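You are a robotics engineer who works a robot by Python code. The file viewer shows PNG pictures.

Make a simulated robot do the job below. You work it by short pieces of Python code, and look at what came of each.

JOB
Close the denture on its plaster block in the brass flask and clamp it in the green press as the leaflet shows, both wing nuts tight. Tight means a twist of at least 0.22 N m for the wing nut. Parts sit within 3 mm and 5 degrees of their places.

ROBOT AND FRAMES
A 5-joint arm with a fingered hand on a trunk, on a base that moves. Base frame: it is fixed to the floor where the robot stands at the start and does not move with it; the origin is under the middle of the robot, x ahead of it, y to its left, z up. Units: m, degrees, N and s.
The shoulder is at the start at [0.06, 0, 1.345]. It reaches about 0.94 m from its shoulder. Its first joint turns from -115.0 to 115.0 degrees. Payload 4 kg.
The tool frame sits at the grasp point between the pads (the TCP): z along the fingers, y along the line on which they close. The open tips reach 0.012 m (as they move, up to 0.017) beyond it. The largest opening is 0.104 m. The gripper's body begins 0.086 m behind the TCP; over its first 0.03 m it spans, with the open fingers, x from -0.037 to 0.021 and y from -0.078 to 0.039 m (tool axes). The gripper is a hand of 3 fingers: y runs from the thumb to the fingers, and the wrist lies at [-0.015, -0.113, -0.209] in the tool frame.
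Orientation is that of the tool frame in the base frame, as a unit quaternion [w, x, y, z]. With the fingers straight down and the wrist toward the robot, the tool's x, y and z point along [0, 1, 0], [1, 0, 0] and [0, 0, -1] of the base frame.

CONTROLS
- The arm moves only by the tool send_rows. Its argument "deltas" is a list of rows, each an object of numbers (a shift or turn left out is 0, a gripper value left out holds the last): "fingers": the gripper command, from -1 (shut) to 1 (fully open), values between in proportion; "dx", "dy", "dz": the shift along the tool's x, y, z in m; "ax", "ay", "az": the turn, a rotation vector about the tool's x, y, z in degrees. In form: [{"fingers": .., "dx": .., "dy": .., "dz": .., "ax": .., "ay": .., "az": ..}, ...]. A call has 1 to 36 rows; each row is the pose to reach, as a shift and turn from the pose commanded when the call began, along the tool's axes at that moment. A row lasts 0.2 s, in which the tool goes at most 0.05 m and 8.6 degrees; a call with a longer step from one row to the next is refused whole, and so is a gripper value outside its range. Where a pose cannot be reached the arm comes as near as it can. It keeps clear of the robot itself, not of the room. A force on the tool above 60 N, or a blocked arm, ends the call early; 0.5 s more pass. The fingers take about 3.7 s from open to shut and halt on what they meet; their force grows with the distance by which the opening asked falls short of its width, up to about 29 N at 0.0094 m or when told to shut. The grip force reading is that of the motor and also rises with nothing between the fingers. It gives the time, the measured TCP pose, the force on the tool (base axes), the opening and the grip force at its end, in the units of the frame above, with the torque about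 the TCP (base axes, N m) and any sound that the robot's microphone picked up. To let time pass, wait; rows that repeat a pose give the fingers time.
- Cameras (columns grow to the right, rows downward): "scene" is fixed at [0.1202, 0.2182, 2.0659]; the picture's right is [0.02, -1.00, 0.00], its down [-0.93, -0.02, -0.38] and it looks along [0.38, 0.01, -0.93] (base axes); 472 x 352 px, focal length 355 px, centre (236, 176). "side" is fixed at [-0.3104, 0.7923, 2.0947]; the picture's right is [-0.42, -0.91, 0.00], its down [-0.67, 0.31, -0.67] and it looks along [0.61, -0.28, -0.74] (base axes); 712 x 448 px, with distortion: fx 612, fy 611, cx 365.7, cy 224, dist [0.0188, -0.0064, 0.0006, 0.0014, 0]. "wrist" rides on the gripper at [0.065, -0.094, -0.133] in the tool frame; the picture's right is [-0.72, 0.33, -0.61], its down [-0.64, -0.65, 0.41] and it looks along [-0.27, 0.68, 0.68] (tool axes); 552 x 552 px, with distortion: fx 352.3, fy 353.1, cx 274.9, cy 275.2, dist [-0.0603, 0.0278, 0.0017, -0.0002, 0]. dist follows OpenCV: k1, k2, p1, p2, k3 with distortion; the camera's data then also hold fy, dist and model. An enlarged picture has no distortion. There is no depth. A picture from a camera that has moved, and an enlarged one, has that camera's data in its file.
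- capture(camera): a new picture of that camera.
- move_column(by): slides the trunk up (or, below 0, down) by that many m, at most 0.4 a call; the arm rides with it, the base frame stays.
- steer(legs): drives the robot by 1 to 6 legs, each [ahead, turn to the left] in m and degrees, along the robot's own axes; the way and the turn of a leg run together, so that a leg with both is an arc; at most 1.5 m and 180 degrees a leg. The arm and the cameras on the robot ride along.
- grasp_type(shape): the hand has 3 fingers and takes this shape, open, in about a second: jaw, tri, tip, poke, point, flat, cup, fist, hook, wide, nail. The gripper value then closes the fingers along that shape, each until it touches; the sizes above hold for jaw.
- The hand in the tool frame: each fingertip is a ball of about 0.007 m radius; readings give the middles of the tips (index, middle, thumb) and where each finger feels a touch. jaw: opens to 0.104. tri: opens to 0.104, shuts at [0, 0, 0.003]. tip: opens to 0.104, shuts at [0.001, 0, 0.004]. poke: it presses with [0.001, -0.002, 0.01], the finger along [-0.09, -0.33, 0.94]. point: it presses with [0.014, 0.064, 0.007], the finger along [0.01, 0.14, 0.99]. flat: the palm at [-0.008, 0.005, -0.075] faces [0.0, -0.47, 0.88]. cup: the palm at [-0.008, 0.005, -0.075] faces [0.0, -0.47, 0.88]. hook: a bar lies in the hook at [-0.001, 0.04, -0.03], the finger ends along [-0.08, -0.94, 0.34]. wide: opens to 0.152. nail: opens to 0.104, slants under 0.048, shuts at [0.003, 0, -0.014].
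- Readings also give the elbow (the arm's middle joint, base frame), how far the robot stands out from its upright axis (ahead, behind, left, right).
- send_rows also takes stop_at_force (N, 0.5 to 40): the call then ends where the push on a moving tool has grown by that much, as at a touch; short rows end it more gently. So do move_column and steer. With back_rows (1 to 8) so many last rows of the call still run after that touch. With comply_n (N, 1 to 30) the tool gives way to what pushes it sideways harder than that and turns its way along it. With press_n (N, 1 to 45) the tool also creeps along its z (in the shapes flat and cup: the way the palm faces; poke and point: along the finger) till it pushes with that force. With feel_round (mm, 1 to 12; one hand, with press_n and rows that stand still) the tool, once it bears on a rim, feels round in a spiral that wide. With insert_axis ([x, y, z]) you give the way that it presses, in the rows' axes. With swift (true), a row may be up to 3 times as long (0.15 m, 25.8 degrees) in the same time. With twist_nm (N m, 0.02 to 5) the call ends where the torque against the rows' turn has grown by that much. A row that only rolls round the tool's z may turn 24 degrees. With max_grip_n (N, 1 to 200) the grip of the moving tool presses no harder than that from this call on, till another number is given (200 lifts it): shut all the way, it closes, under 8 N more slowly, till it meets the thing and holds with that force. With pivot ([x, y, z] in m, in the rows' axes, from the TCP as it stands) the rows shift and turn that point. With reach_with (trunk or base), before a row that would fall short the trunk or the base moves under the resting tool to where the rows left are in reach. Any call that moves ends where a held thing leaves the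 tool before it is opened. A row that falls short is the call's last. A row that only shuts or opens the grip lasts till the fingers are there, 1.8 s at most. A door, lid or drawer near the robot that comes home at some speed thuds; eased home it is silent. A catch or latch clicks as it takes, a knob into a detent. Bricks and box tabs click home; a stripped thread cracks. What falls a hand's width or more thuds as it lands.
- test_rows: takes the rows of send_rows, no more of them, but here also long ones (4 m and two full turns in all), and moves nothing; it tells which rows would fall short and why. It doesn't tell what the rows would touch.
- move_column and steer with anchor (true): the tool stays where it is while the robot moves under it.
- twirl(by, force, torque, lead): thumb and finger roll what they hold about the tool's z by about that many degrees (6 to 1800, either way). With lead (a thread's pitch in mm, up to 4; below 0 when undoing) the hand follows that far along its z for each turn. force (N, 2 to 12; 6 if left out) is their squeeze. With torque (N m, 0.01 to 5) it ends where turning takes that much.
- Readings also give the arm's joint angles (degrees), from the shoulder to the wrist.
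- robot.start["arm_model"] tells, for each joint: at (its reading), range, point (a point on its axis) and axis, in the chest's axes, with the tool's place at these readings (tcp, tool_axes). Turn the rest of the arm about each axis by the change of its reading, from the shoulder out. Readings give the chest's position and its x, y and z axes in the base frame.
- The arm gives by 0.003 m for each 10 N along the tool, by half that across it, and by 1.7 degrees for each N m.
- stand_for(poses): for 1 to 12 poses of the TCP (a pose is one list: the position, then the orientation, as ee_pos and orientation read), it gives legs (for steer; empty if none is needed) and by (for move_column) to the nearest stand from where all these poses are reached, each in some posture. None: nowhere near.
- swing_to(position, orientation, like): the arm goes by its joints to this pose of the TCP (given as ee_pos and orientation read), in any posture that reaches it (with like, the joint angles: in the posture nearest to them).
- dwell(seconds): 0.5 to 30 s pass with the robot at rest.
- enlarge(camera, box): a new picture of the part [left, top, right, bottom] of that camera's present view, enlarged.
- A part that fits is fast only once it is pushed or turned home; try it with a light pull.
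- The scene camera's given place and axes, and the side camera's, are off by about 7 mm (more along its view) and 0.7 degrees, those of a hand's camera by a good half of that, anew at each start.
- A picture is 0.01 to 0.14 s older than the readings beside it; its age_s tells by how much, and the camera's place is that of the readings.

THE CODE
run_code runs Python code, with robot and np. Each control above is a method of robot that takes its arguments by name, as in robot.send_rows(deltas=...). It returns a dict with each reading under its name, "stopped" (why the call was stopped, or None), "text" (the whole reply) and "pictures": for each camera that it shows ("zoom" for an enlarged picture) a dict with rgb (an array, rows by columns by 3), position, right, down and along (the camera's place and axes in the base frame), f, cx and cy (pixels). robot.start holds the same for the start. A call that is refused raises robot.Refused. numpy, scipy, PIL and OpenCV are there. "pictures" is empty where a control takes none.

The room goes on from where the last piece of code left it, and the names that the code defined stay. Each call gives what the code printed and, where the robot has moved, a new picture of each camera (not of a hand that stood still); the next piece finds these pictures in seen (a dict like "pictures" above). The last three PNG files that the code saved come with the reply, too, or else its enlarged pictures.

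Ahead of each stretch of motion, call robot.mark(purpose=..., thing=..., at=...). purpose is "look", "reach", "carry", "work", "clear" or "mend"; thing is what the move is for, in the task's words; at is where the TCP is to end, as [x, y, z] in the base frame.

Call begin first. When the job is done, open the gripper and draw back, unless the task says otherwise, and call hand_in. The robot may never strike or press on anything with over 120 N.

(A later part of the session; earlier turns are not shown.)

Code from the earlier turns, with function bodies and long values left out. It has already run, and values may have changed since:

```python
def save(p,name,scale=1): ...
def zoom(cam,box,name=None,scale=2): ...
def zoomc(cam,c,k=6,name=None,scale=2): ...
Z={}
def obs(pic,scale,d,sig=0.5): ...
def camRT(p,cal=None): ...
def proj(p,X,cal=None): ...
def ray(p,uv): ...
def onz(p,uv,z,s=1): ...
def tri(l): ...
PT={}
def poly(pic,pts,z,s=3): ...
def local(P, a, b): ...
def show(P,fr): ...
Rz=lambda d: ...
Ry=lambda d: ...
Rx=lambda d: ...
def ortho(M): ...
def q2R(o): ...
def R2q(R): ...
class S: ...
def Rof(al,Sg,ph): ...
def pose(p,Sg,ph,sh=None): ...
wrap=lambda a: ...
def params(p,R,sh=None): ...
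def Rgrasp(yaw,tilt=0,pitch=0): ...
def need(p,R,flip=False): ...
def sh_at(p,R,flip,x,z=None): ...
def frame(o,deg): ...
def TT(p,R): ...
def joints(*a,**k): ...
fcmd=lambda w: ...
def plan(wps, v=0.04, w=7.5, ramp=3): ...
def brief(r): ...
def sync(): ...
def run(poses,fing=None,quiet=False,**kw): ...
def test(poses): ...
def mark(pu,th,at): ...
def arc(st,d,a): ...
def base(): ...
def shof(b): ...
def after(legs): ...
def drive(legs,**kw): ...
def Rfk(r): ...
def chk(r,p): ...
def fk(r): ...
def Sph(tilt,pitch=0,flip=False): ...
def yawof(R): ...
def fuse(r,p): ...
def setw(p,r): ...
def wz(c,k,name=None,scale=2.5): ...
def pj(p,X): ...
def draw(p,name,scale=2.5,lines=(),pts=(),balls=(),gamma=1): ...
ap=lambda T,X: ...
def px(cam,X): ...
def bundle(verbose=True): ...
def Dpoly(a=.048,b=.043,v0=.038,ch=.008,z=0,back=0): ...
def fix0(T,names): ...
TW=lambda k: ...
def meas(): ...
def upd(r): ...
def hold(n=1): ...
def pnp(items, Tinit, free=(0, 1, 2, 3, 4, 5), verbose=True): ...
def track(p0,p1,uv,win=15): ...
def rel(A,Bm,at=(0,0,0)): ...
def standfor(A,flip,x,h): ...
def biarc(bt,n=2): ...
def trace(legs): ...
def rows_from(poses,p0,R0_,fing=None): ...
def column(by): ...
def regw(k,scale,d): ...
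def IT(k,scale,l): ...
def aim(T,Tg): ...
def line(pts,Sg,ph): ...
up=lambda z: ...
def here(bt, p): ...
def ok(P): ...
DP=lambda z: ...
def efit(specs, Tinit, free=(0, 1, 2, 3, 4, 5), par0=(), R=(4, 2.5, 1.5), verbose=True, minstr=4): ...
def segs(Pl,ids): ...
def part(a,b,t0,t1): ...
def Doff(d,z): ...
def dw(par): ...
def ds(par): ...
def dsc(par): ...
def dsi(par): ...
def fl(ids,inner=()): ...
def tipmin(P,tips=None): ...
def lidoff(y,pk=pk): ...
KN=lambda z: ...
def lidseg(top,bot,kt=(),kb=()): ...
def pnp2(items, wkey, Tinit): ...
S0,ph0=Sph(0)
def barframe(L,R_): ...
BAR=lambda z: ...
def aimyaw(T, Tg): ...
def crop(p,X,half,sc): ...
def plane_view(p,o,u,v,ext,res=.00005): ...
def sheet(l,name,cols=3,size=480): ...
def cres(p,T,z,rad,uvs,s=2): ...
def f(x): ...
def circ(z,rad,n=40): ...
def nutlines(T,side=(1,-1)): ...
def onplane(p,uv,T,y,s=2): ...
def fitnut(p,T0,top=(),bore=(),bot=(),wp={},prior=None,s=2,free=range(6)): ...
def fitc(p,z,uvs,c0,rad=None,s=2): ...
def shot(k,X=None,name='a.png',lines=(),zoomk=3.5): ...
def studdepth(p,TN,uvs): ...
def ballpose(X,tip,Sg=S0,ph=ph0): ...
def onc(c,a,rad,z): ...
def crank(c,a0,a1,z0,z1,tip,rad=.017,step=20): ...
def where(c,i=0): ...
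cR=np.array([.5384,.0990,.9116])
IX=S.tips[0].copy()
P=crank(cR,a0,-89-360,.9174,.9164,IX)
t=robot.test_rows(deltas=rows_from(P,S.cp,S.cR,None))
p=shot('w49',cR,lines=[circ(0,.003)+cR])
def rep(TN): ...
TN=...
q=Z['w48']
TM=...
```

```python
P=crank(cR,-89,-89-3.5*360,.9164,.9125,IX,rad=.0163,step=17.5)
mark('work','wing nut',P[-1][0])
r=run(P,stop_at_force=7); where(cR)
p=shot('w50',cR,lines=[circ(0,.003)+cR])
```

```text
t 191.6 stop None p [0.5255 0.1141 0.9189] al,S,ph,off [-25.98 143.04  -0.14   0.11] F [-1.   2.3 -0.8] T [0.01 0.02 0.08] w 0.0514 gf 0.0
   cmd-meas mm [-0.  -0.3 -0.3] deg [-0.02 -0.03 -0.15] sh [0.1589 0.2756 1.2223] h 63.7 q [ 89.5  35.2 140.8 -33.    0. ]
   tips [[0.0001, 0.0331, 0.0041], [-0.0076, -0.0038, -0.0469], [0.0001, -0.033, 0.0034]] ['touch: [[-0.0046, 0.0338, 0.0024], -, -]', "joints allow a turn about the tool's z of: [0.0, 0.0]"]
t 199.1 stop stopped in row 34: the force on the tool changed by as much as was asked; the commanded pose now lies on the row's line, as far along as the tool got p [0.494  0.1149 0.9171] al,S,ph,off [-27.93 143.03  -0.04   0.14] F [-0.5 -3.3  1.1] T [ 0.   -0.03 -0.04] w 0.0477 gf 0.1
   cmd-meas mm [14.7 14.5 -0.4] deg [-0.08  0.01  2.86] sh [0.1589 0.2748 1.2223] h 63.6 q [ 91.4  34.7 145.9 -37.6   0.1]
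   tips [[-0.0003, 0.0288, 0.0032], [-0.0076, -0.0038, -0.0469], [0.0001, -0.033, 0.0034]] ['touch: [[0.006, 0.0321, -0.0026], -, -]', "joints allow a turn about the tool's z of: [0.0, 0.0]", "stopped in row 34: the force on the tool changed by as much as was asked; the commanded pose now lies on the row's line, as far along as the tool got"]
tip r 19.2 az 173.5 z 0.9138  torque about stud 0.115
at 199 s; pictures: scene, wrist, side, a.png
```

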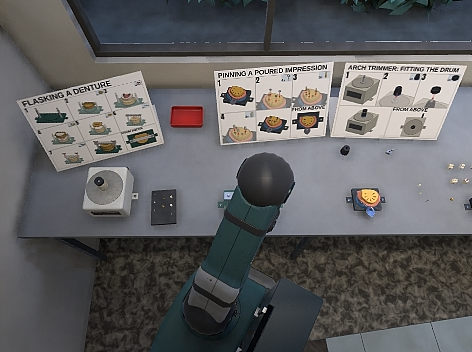

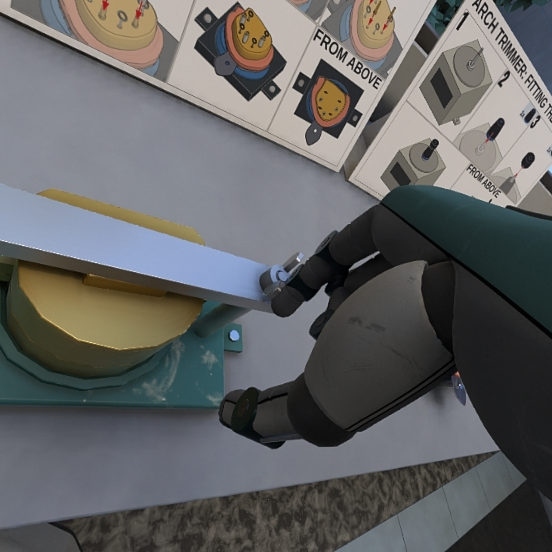

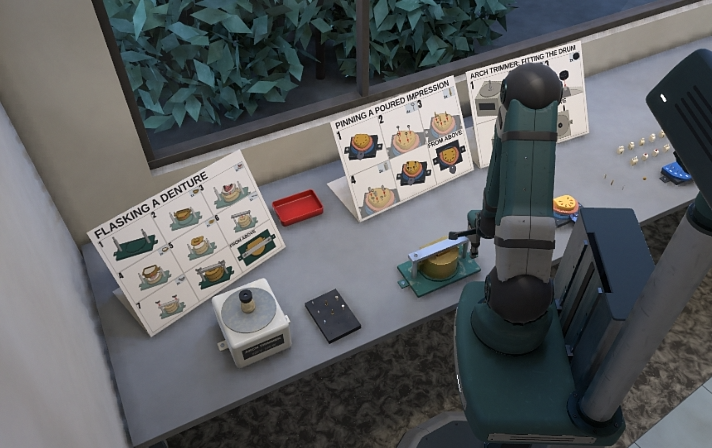

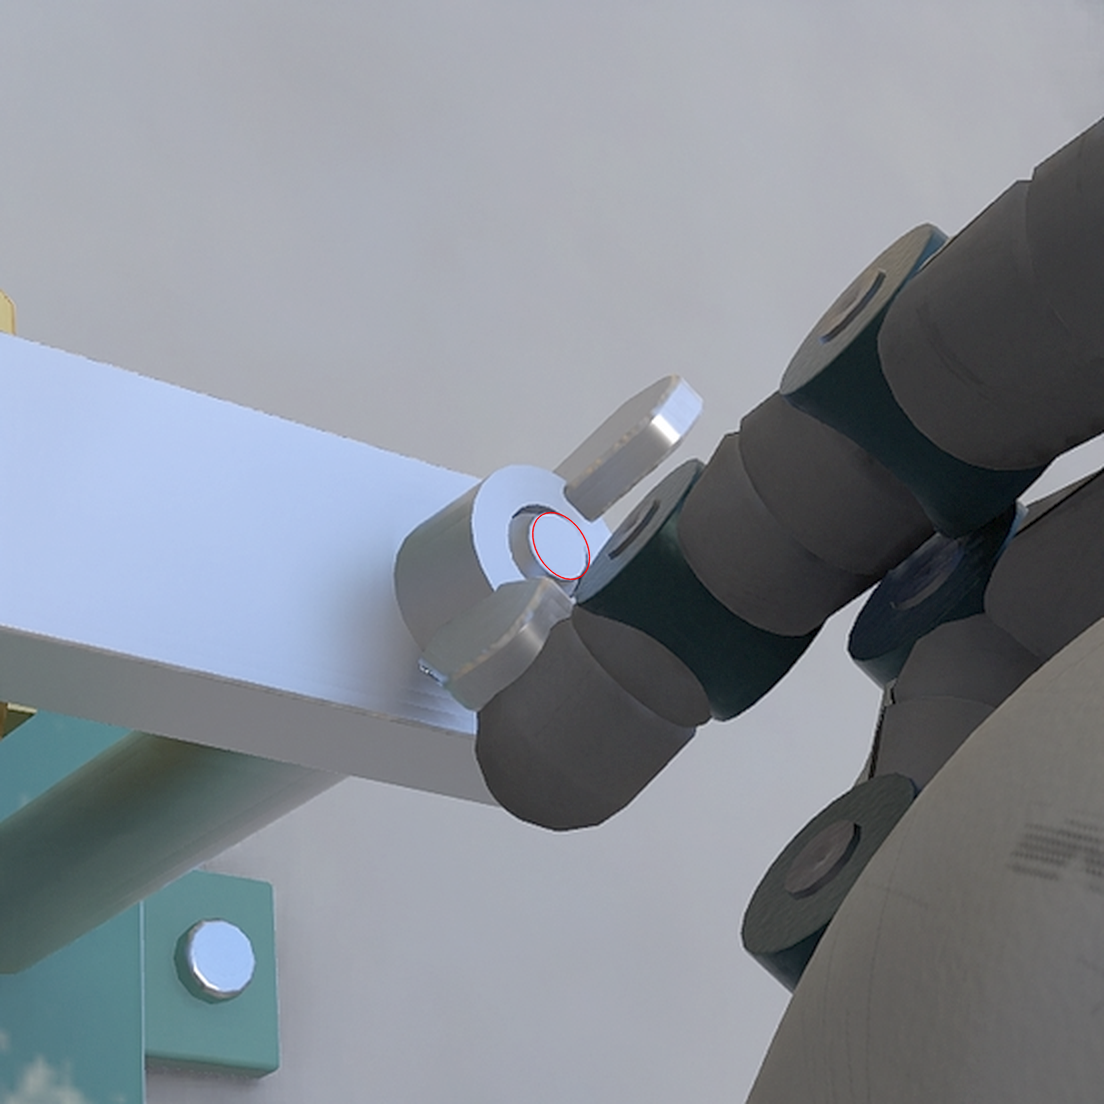

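```python
def wingaz(p,c,uv,zb=.8995):
    X=onz(p,uv,zb+.0213,2); d=X-c; return np.round([np.degrees(np.arctan2(d[1],d[0])),np.hypot(d[0],d[1])*1000],1)
def wingline(p,uv1,uv2,zb=.8995,h=.0112):
    d=onz(p,uv1,zb+h,2)-onz(p,uv2,zb+h,2); return np.round([np.degrees(np.arctan2(d[1],d[0])),np.hypot(d[0],d[1])*1000],1)
c_=onz(p,(557,545),.9116,2); print(c_,wingaz(p,c_,(680,412)))
def tq(c,i=0):
    F=np.array(S.r.get('mean force',S.F)); t=S.r.get('touch')
    where(c,i); print('   F',F,'touch',t)
    try:
        X=ap(TT(S.p,S.R),np.array(t[i],float)); d=X-c; print('   contact r %.1f az %.1f z %.4f  r x F %.3f'%(np.hypot(d[0],d[1])*1000,np.degrees(np.arctan2(d[1],d[0])),X[2],np.cross(d,F)[2]))
    except Exception as e: print(e)
tq(cR)
def push(az,dist,step=.001,turn=0,dz=0):
    n=int(round(dist/step)); X=S.cp.copy(); o=[]
    for k in range(n):
        X=X+Rz(az+turn*k/n)@[step,0,dz/n]; o.append(X)
    return line(o,S0,ph0)
P=push(55,.010,turn=-12,dz=-.001)
mark('work','wing nut',P[-1][0])
r=run(P,stop_at_force=9); tq(cR)
p=shot('w51',cR,lines=[circ(0,.003)+cR])
```

```text
[0.5383 0.0995 0.9116] [-32.3  12.2]
tip r 19.2 az 173.5 z 0.9138  torque about stud 0.115
   F [-0.5 -3.3  1.1] touch [[0.006, 0.0321, -0.0026], None, None]
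   contact r 14.6 az 154.9 z 0.9197  r x F 0.047
t 201.2 stop stopped in row 8: the force on the tool changed by as much as was asked; the commanded pose now lies on the row's line, as far along as the tool got p [0.4928 0.1167 0.9173] al,S,ph,off [-27.41 142.95   0.15   0.  ] F [-6.1 -5.3  0. ] T [ 0.03 -0.01 -0.27] w 0.0498 gf 0.0
   cmd-meas mm [ 7.7  5.7 -1.3] deg [-0.05  0.09  1.18] sh [0.1566 0.274  1.2243] h 63.6 q [ 91.1  34.7 146.1 -37.8   0.1]
   tips [[0.0006, 0.0328, 0.0037], [-0.0076, -0.0038, -0.0469], [0.0001, -0.033, 0.0034]] ['touch: [[0.0054, 0.0346, -0.0001], -, -]', "joints allow a turn about the tool's z of: [0.0, 0.0]", "stopped in row 8: the force on the tool changed by as much as was asked; the commanded pose now lies on the row's line, as far along as the tool got"]
tip r 16.6 az 169.1 z 0.9137  torque about stud 0.080
   F [-6.1 -5.3  0. ] touch [[0.0054, 0.0346, -0.0001], None, None]
   contact r 14.1 az 152.3 z 0.9175  r x F 0.106
at 201 s; pictures: scene, wrist, side, a.png
```

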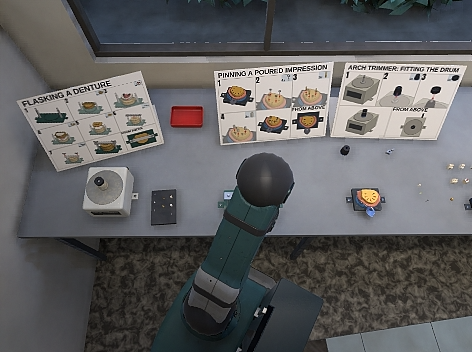

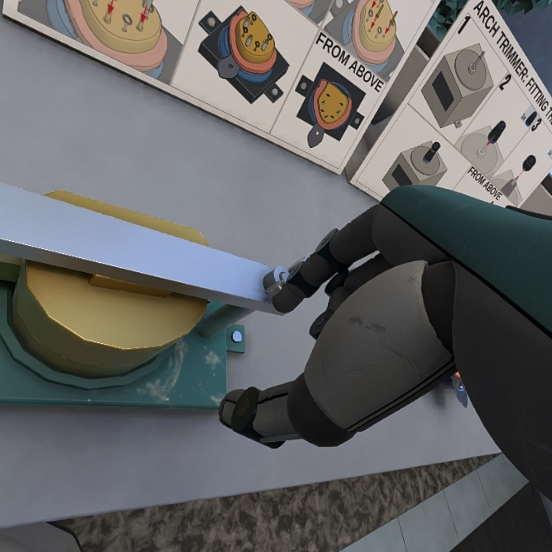

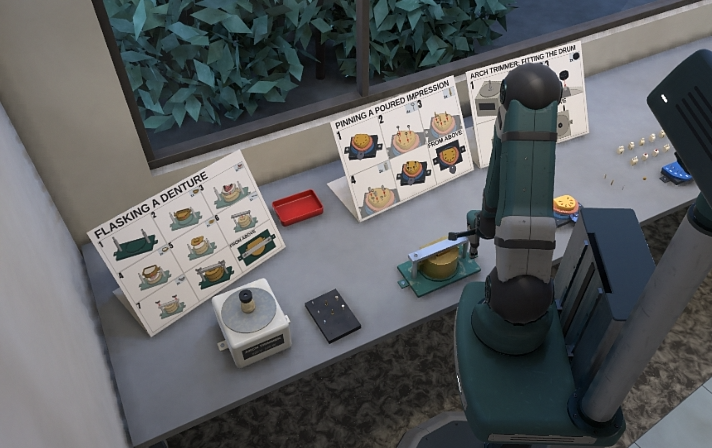

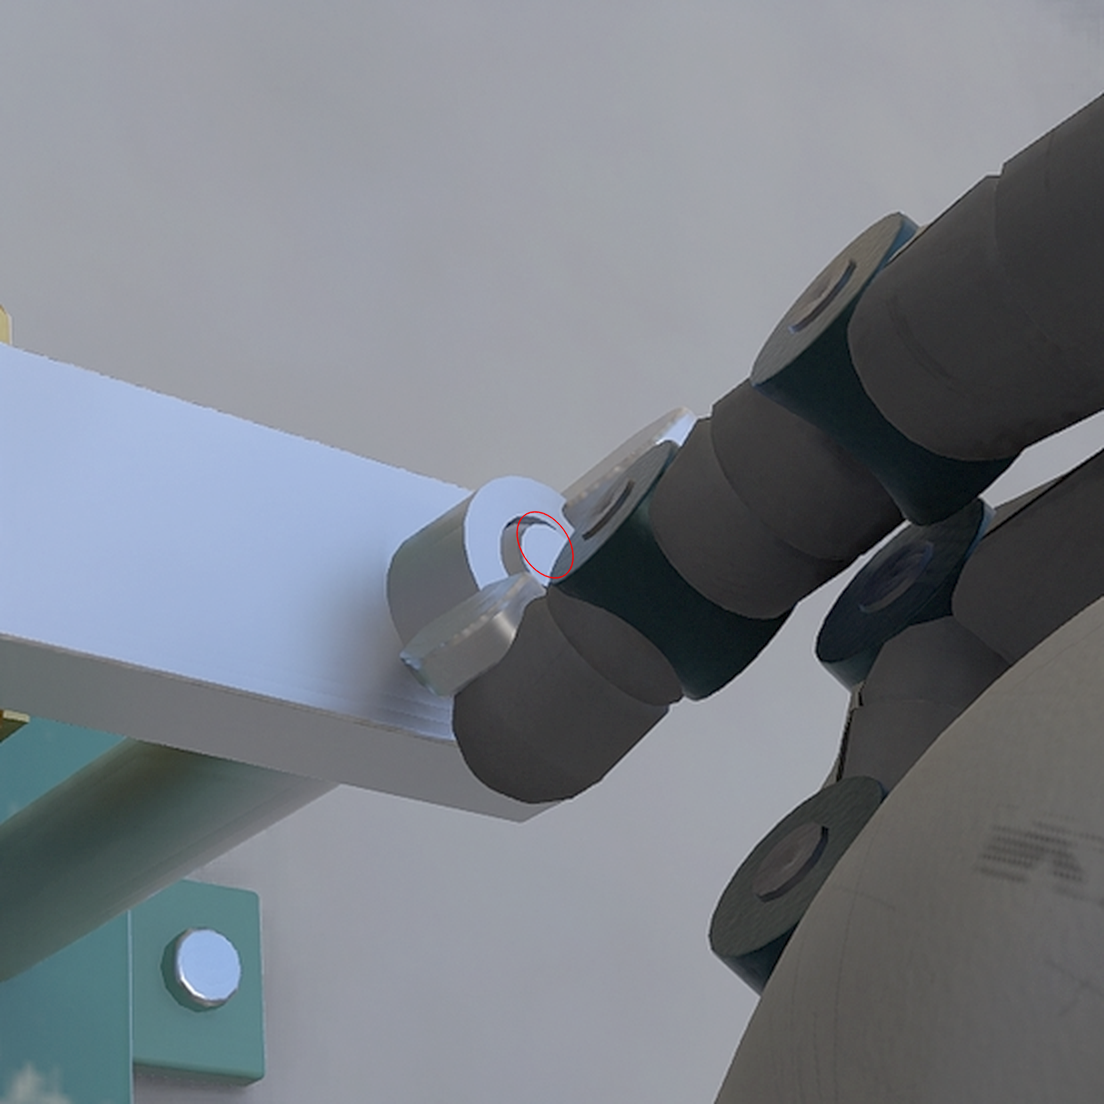

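```python
P=push(62,.009,turn=-8); P+= [P[-1]]*3
mark('work','wing nut',P[-1][0])
r=run(P,stop_at_force=18); tq(cR)
p=shot('w52',cR,lines=[circ(0,.003)+cR])
```

```text
t 203.9 stop None p [0.4951 0.1208 0.918 ] al,S,ph,off [-26.78 142.91  -0.18   0.08] F [-12.  -14.7   1.5] T [-0.02  0.01 -0.65] w 0.0497 gf 0.1
   cmd-meas mm [ 2.4  3.6 -0.6] deg [0.08 0.07 0.58] sh [0.1578 0.2739 1.2241] h 63.6 q [ 90.4  34.6 146.  -37.7  -0.2]
   tips [[-0.0016, 0.0318, 0.0045], [-0.0076, -0.0038, -0.0469], [0.0001, -0.033, 0.0034]] ['mean force: [-11.97, -13.98, 1.2]', 'touch: [[0.0033, 0.0368, 0.0009], -, -]', "joints allow a turn about the tool's z of: [0.0, 0.0]"]
tip r 16.8 az 158.7 z 0.9135  torque about stud 0.248
   F [-11.97 -13.98   1.2 ] touch [[0.0033, 0.0368, 0.0009], None, None]
   contact r 12.2 az 137.4 z 0.9171  r x F 0.224
at 204 s; pictures: scene, wrist, side, a.png
```

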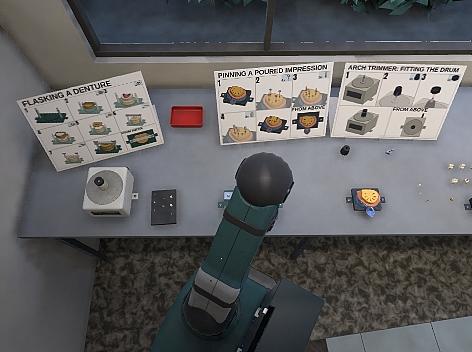

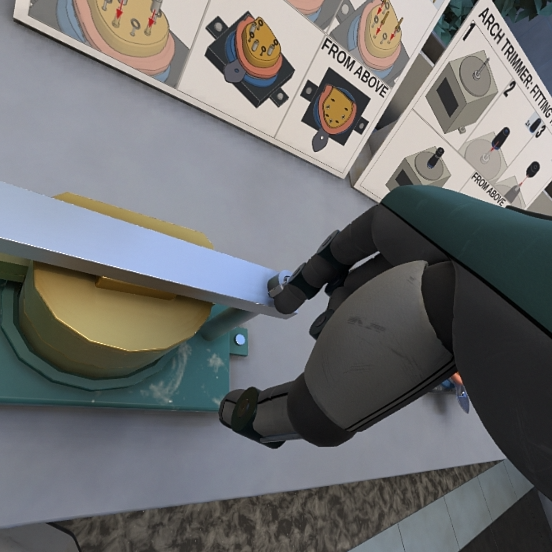

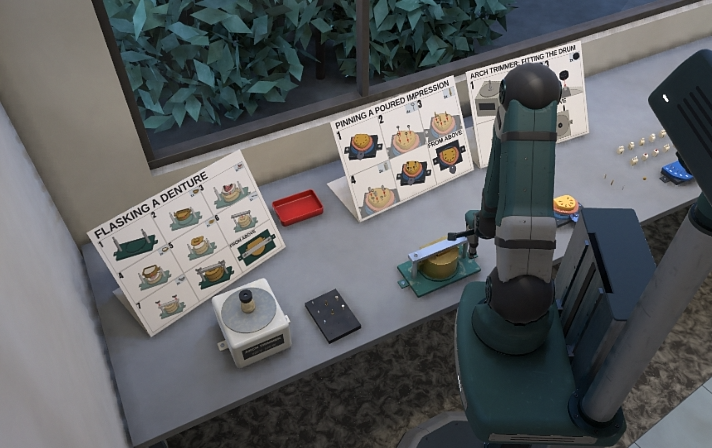

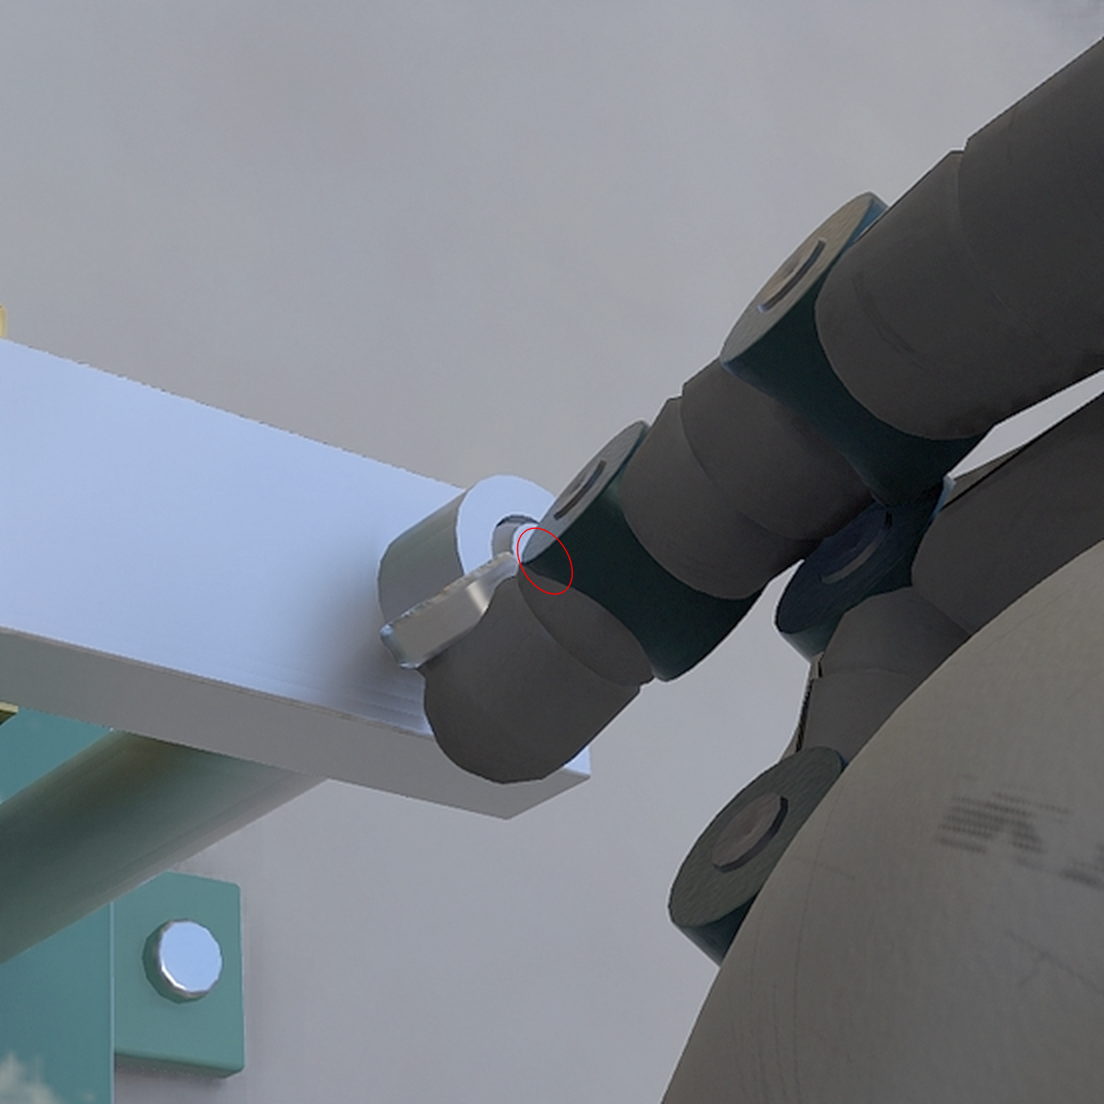

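```python
P=push(52,.005,turn=-4); P+= [P[-1]]*3
mark('work','wing nut',P[-1][0])
r=run(P,stop_at_force=10); tq(cR)
p=shot('w53',cR,lines=[circ(0,.003)+cR,circ(-.0009,.008)+cR])
```

```text
t 206.0 stop None p [0.496  0.121  0.9183] al,S,ph,off [-26.33 143.2   -0.01  -0.02] F [-16.2 -19.    2.5] T [-0.12 -0.06 -1.  ] w 0.0494 gf 0.0
   cmd-meas mm [ 4.7  7.2 -0.9] deg [-0.06 -0.19  1.01] sh [0.1554 0.2729 1.2232] h 63.6 q [ 90.1  34.5 145.7 -37.   -0.2]
   tips [[0.0, 0.0316, 0.0042], [-0.0076, -0.0038, -0.0469], [0.0001, -0.033, 0.0034]] ['mean force: [-16.34, -20.67, 3.68]', 'touch: [[0.0031, 0.0379, 0.0032], -, -]', "joints allow a turn about the tool's z of: [0.0, 0.0]"]
tip r 16.2 az 150.4 z 0.9140  torque about stud 0.162
   F [-16.34 -20.67   3.68] touch [[0.0031, 0.0379, 0.0032], None, None]
   contact r 10.7 az 131.6 z 0.9149  r x F 0.277
at 206 s; pictures: scene, wrist, side, a.png
```

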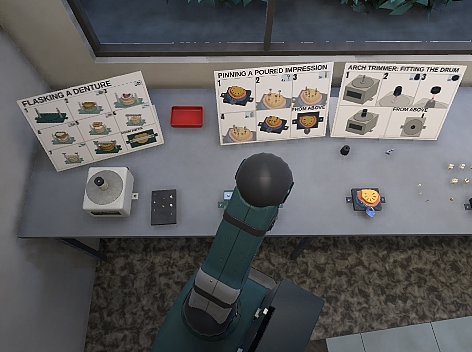

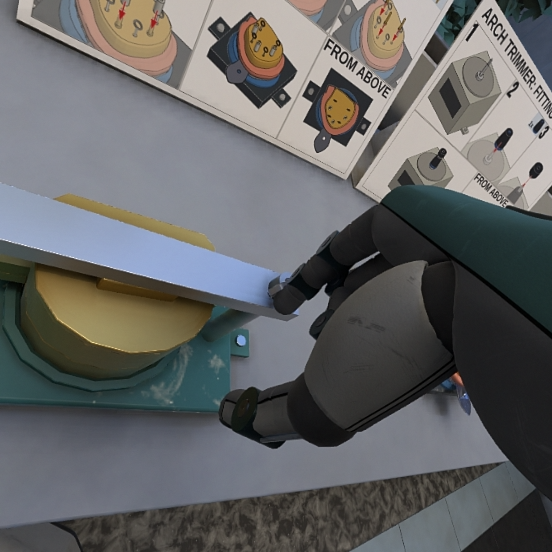

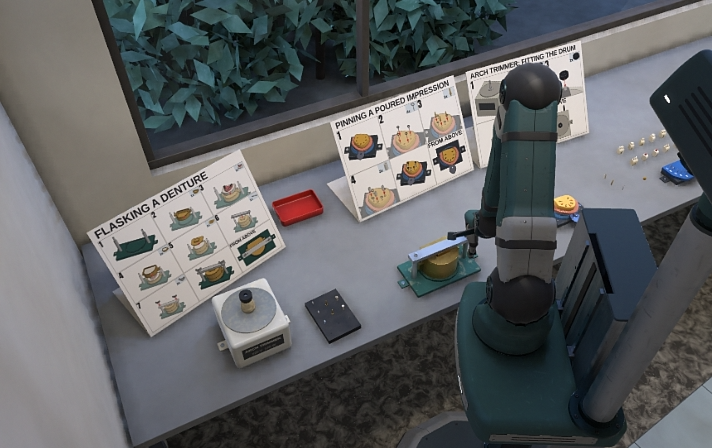

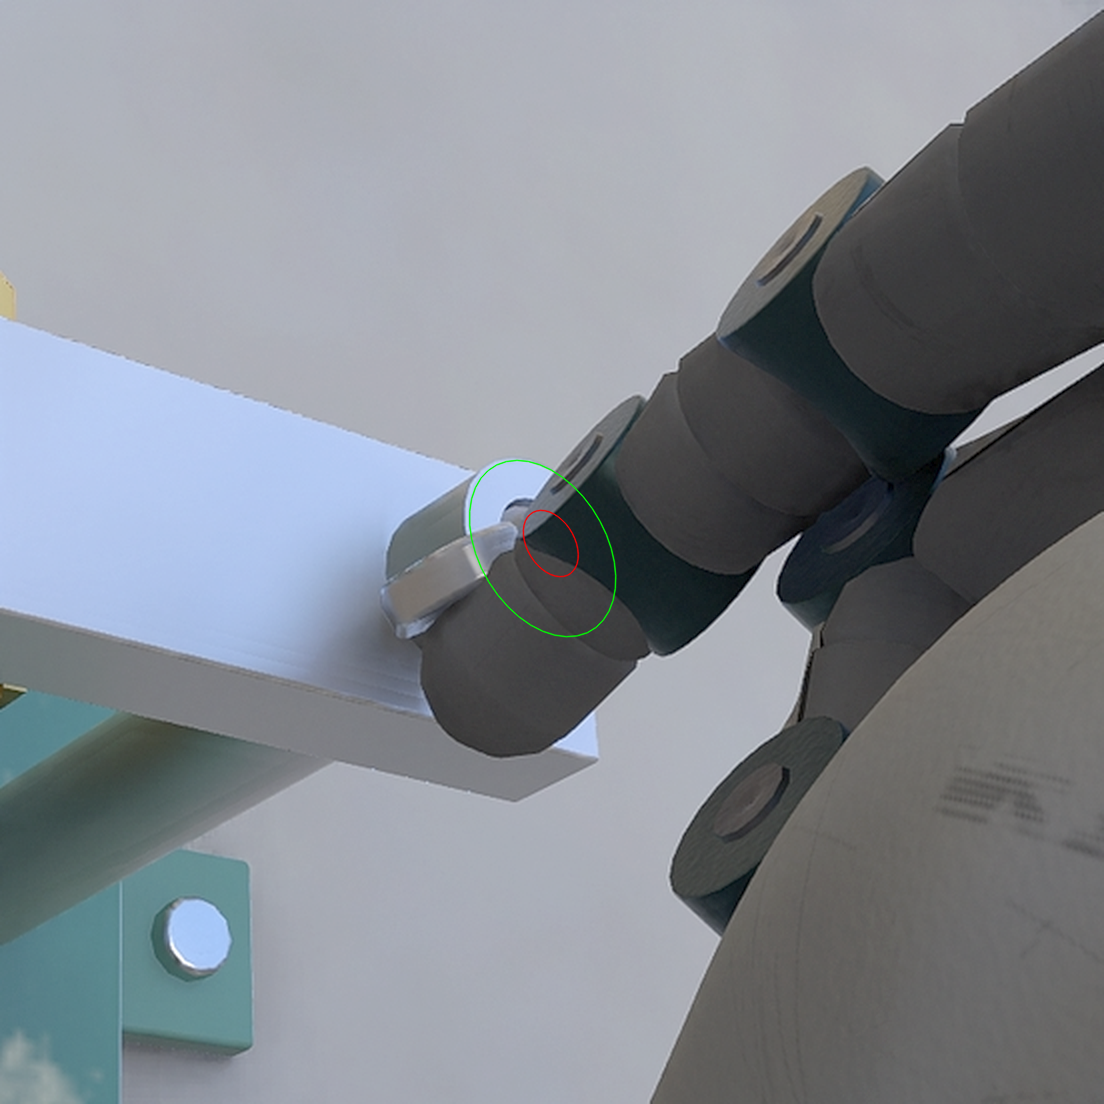

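```python
for k in range(6):
    q=robot.capture(camera='wrist'); print(q.get('time'),q.get('wrist_force'),q.get('torque'),q.get('touch'))
print(q['text'])
L=[]
for k in ('w50','w51','w52','w53'):
    q=Z[k]; L.append(plane_view(q,np.array([cR[0],cR[1],.8995+.0213]),np.array([0,-1,0.]),np.array([1.,0,0]),[-.025,.025,-.025,.025],res=.00008))
sheet(L,'a.png',2,620)
```

```text
None None None None
None None None None
None None None None
None None None None
None None None None
None None None None
taken
at 206 s; pictures: a.png
```

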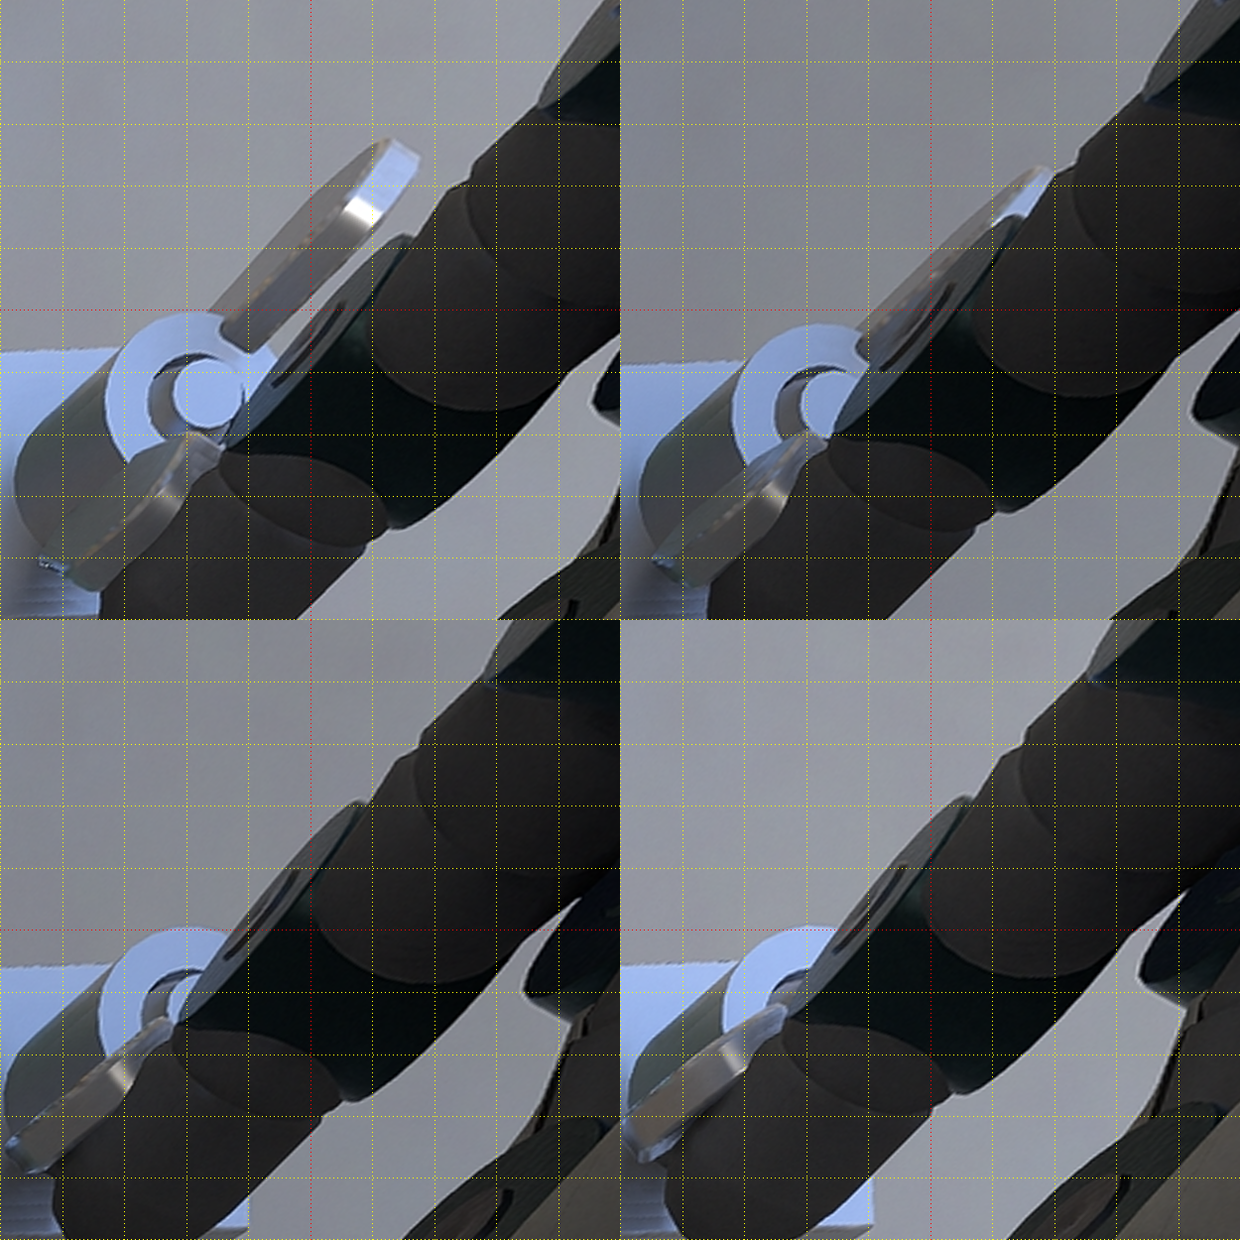

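```python
p0=S.cp.copy(); bk=Rz(52)@[-1,0,0]
P=line([p0+bk*.003,p0+bk*.007,p0+bk*.011,p0+bk*.014+up(.001),p0+bk*.016+up(.006),p0+bk*.016+up(.018),p0+bk*.013+up(.034)+[.003,-.002,0],p0+bk*.01+up(.045)+[.01,-.006,0]],S0,ph0)
mark('clear','wing nut',P[-1][0])
r=run(P); 
p=shot('w54',cR,lines=[circ(0,.003)+cR])
legs=[[-.14,90-S.h],[-.42,0]]; print(after(legs[:1]),after(legs))
n2=PT['nut2']
if not r['stopped']:
    mark('reach','wing nut',[n2[0],n2[1],.812])
    r=drive(legs)
```

```text
t 208.8 stop None p [0.5055 0.116  0.9628] al,S,ph,off [-26.55 143.08  -0.56  -0.1 ] F [ 0.7  0.5 -0.7] T [ 0.03  0.02 -0.03] w 0.0503 gf 0.1
   cmd-meas mm [-1.  -1.7 -0.5] deg [ 0.34 -0.26 -0.52] sh [0.1574 0.274  1.2231] h 63.6 q [ 90.3  24.7 146.1 -27.7  -0.7]
   tips [[-0.0002, 0.0323, 0.0039], [-0.0076, -0.0038, -0.0469], [0.0001, -0.033, 0.0034]] ["joints allow a turn about the tool's z of: [0.0, 0.0]"]
(array([ 0.099 ,  0.0851, 90.    ]), array([0.4811, 0.1583, 0.9628])) (array([ 0.099 , -0.3349, 90.    ]), array([ 0.4811, -0.2617,  0.9628]))
t 213.0 stop None p [ 0.4824 -0.2574  0.9622] al,S,ph,off [ -0.07 143.08  -0.56  -0.1 ] F [-0.3 -1.1 -0.3] T [ 0.06 -0.04  0.  ] w 0.0503 gf 0.1
   cmd-meas mm [-0.2 -1.9 -0.5] deg [ 0.42 -0.08 -0.52] sh [ 0.1005 -0.2713  1.2227] h 90.1 q [ 90.3  24.7 146.2 -27.8  -0.7]
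   tips [[-0.0002, 0.0323, 0.0039], [-0.0076, -0.0038, -0.0469], [0.0001, -0.033, 0.0034]] []
   base [ 0.1006 -0.3313 90.0917] planned [ 0.099  -0.3349 90.    ]
at 213 s; pictures: scene, wrist, side, a.png
```

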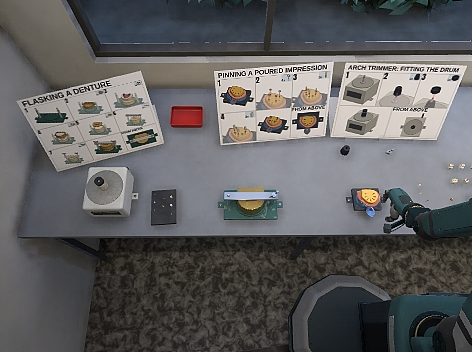

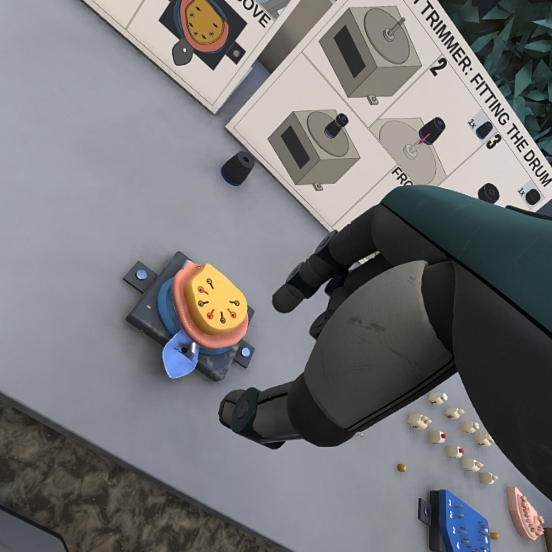

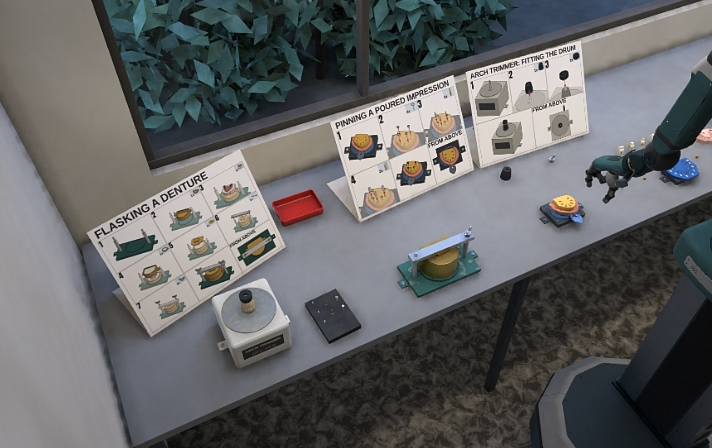

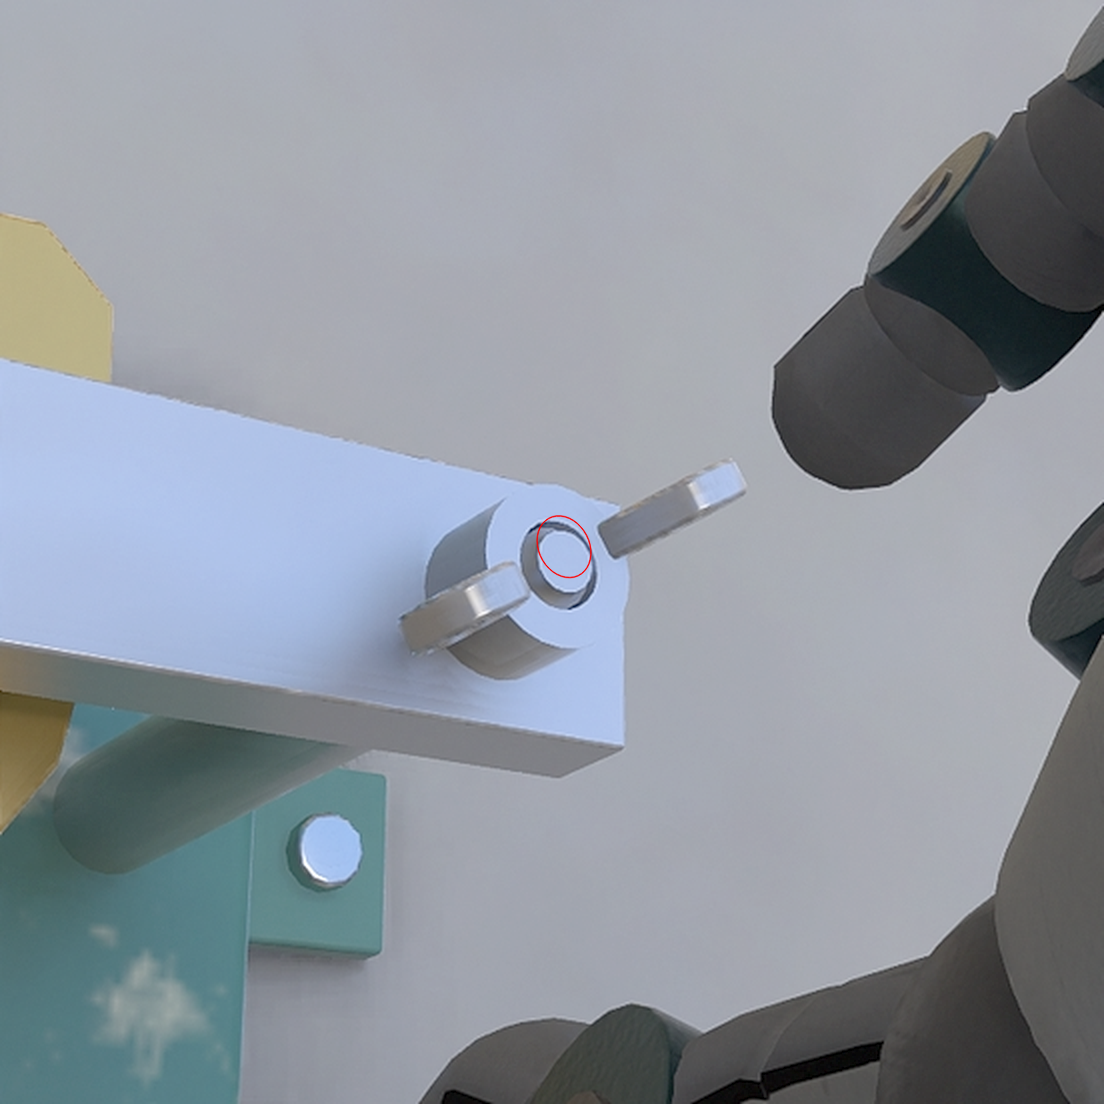

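```python
print('nut1 wings',wingline(Z['w54'],(480,603),(703,492),h=.021))
Z['s55']=zoomc('side',px('side',np.array([.535,.177,.87])),6,'b.png',2)
Z['c55']=zoomc('scene',px('scene',np.array([.535,.177,.87])),6,'c.png',3)
sync()
P=plan([([.62,-.31,.945],S0,ph0),([n2[0]-.015,n2[1]+.005,.885],S0,ph0),([n2[0],n2[1],.84],S0,ph0)],v=.032,ramp=4)
if ok(P):
    r=run(P,fcmd(.032))
p=shot('w55',n2)
```

```text
nut1 wings [124.2  28.7]
15 rows [ 90.6079  25.0426  77.9824 -26.9734  -0.5174   0.2803] [ 99.4931  67.2946 145.0092  -1.939    0.0021   0.5864] True
t 216.4 stop None p [ 0.7669 -0.365   0.8404] al,S,ph,off [ -9.38 143.18  -0.14  -0.03] F [-0.2  0.3 -0.2] T [ 0.01  0.03 -0.03] w 0.0307 gf 0.0
   cmd-meas mm [ 0.7 -1.5 -0.4] deg [ 0.08 -0.19 -0.12] sh [ 0.1004 -0.27    1.2235] h 90.1 q [99.5 67.3 78.  -2.1 -0.2]
   tips [[0.0009, 0.0227, 0.0038], [-0.0085, -0.0039, -0.0473], [0.0004, -0.0236, 0.0023]] ["joints allow a turn about the tool's z of: [0.0, 0.0]"]
at 216 s; pictures: scene, wrist, side, b.png, c.png, a.png
```

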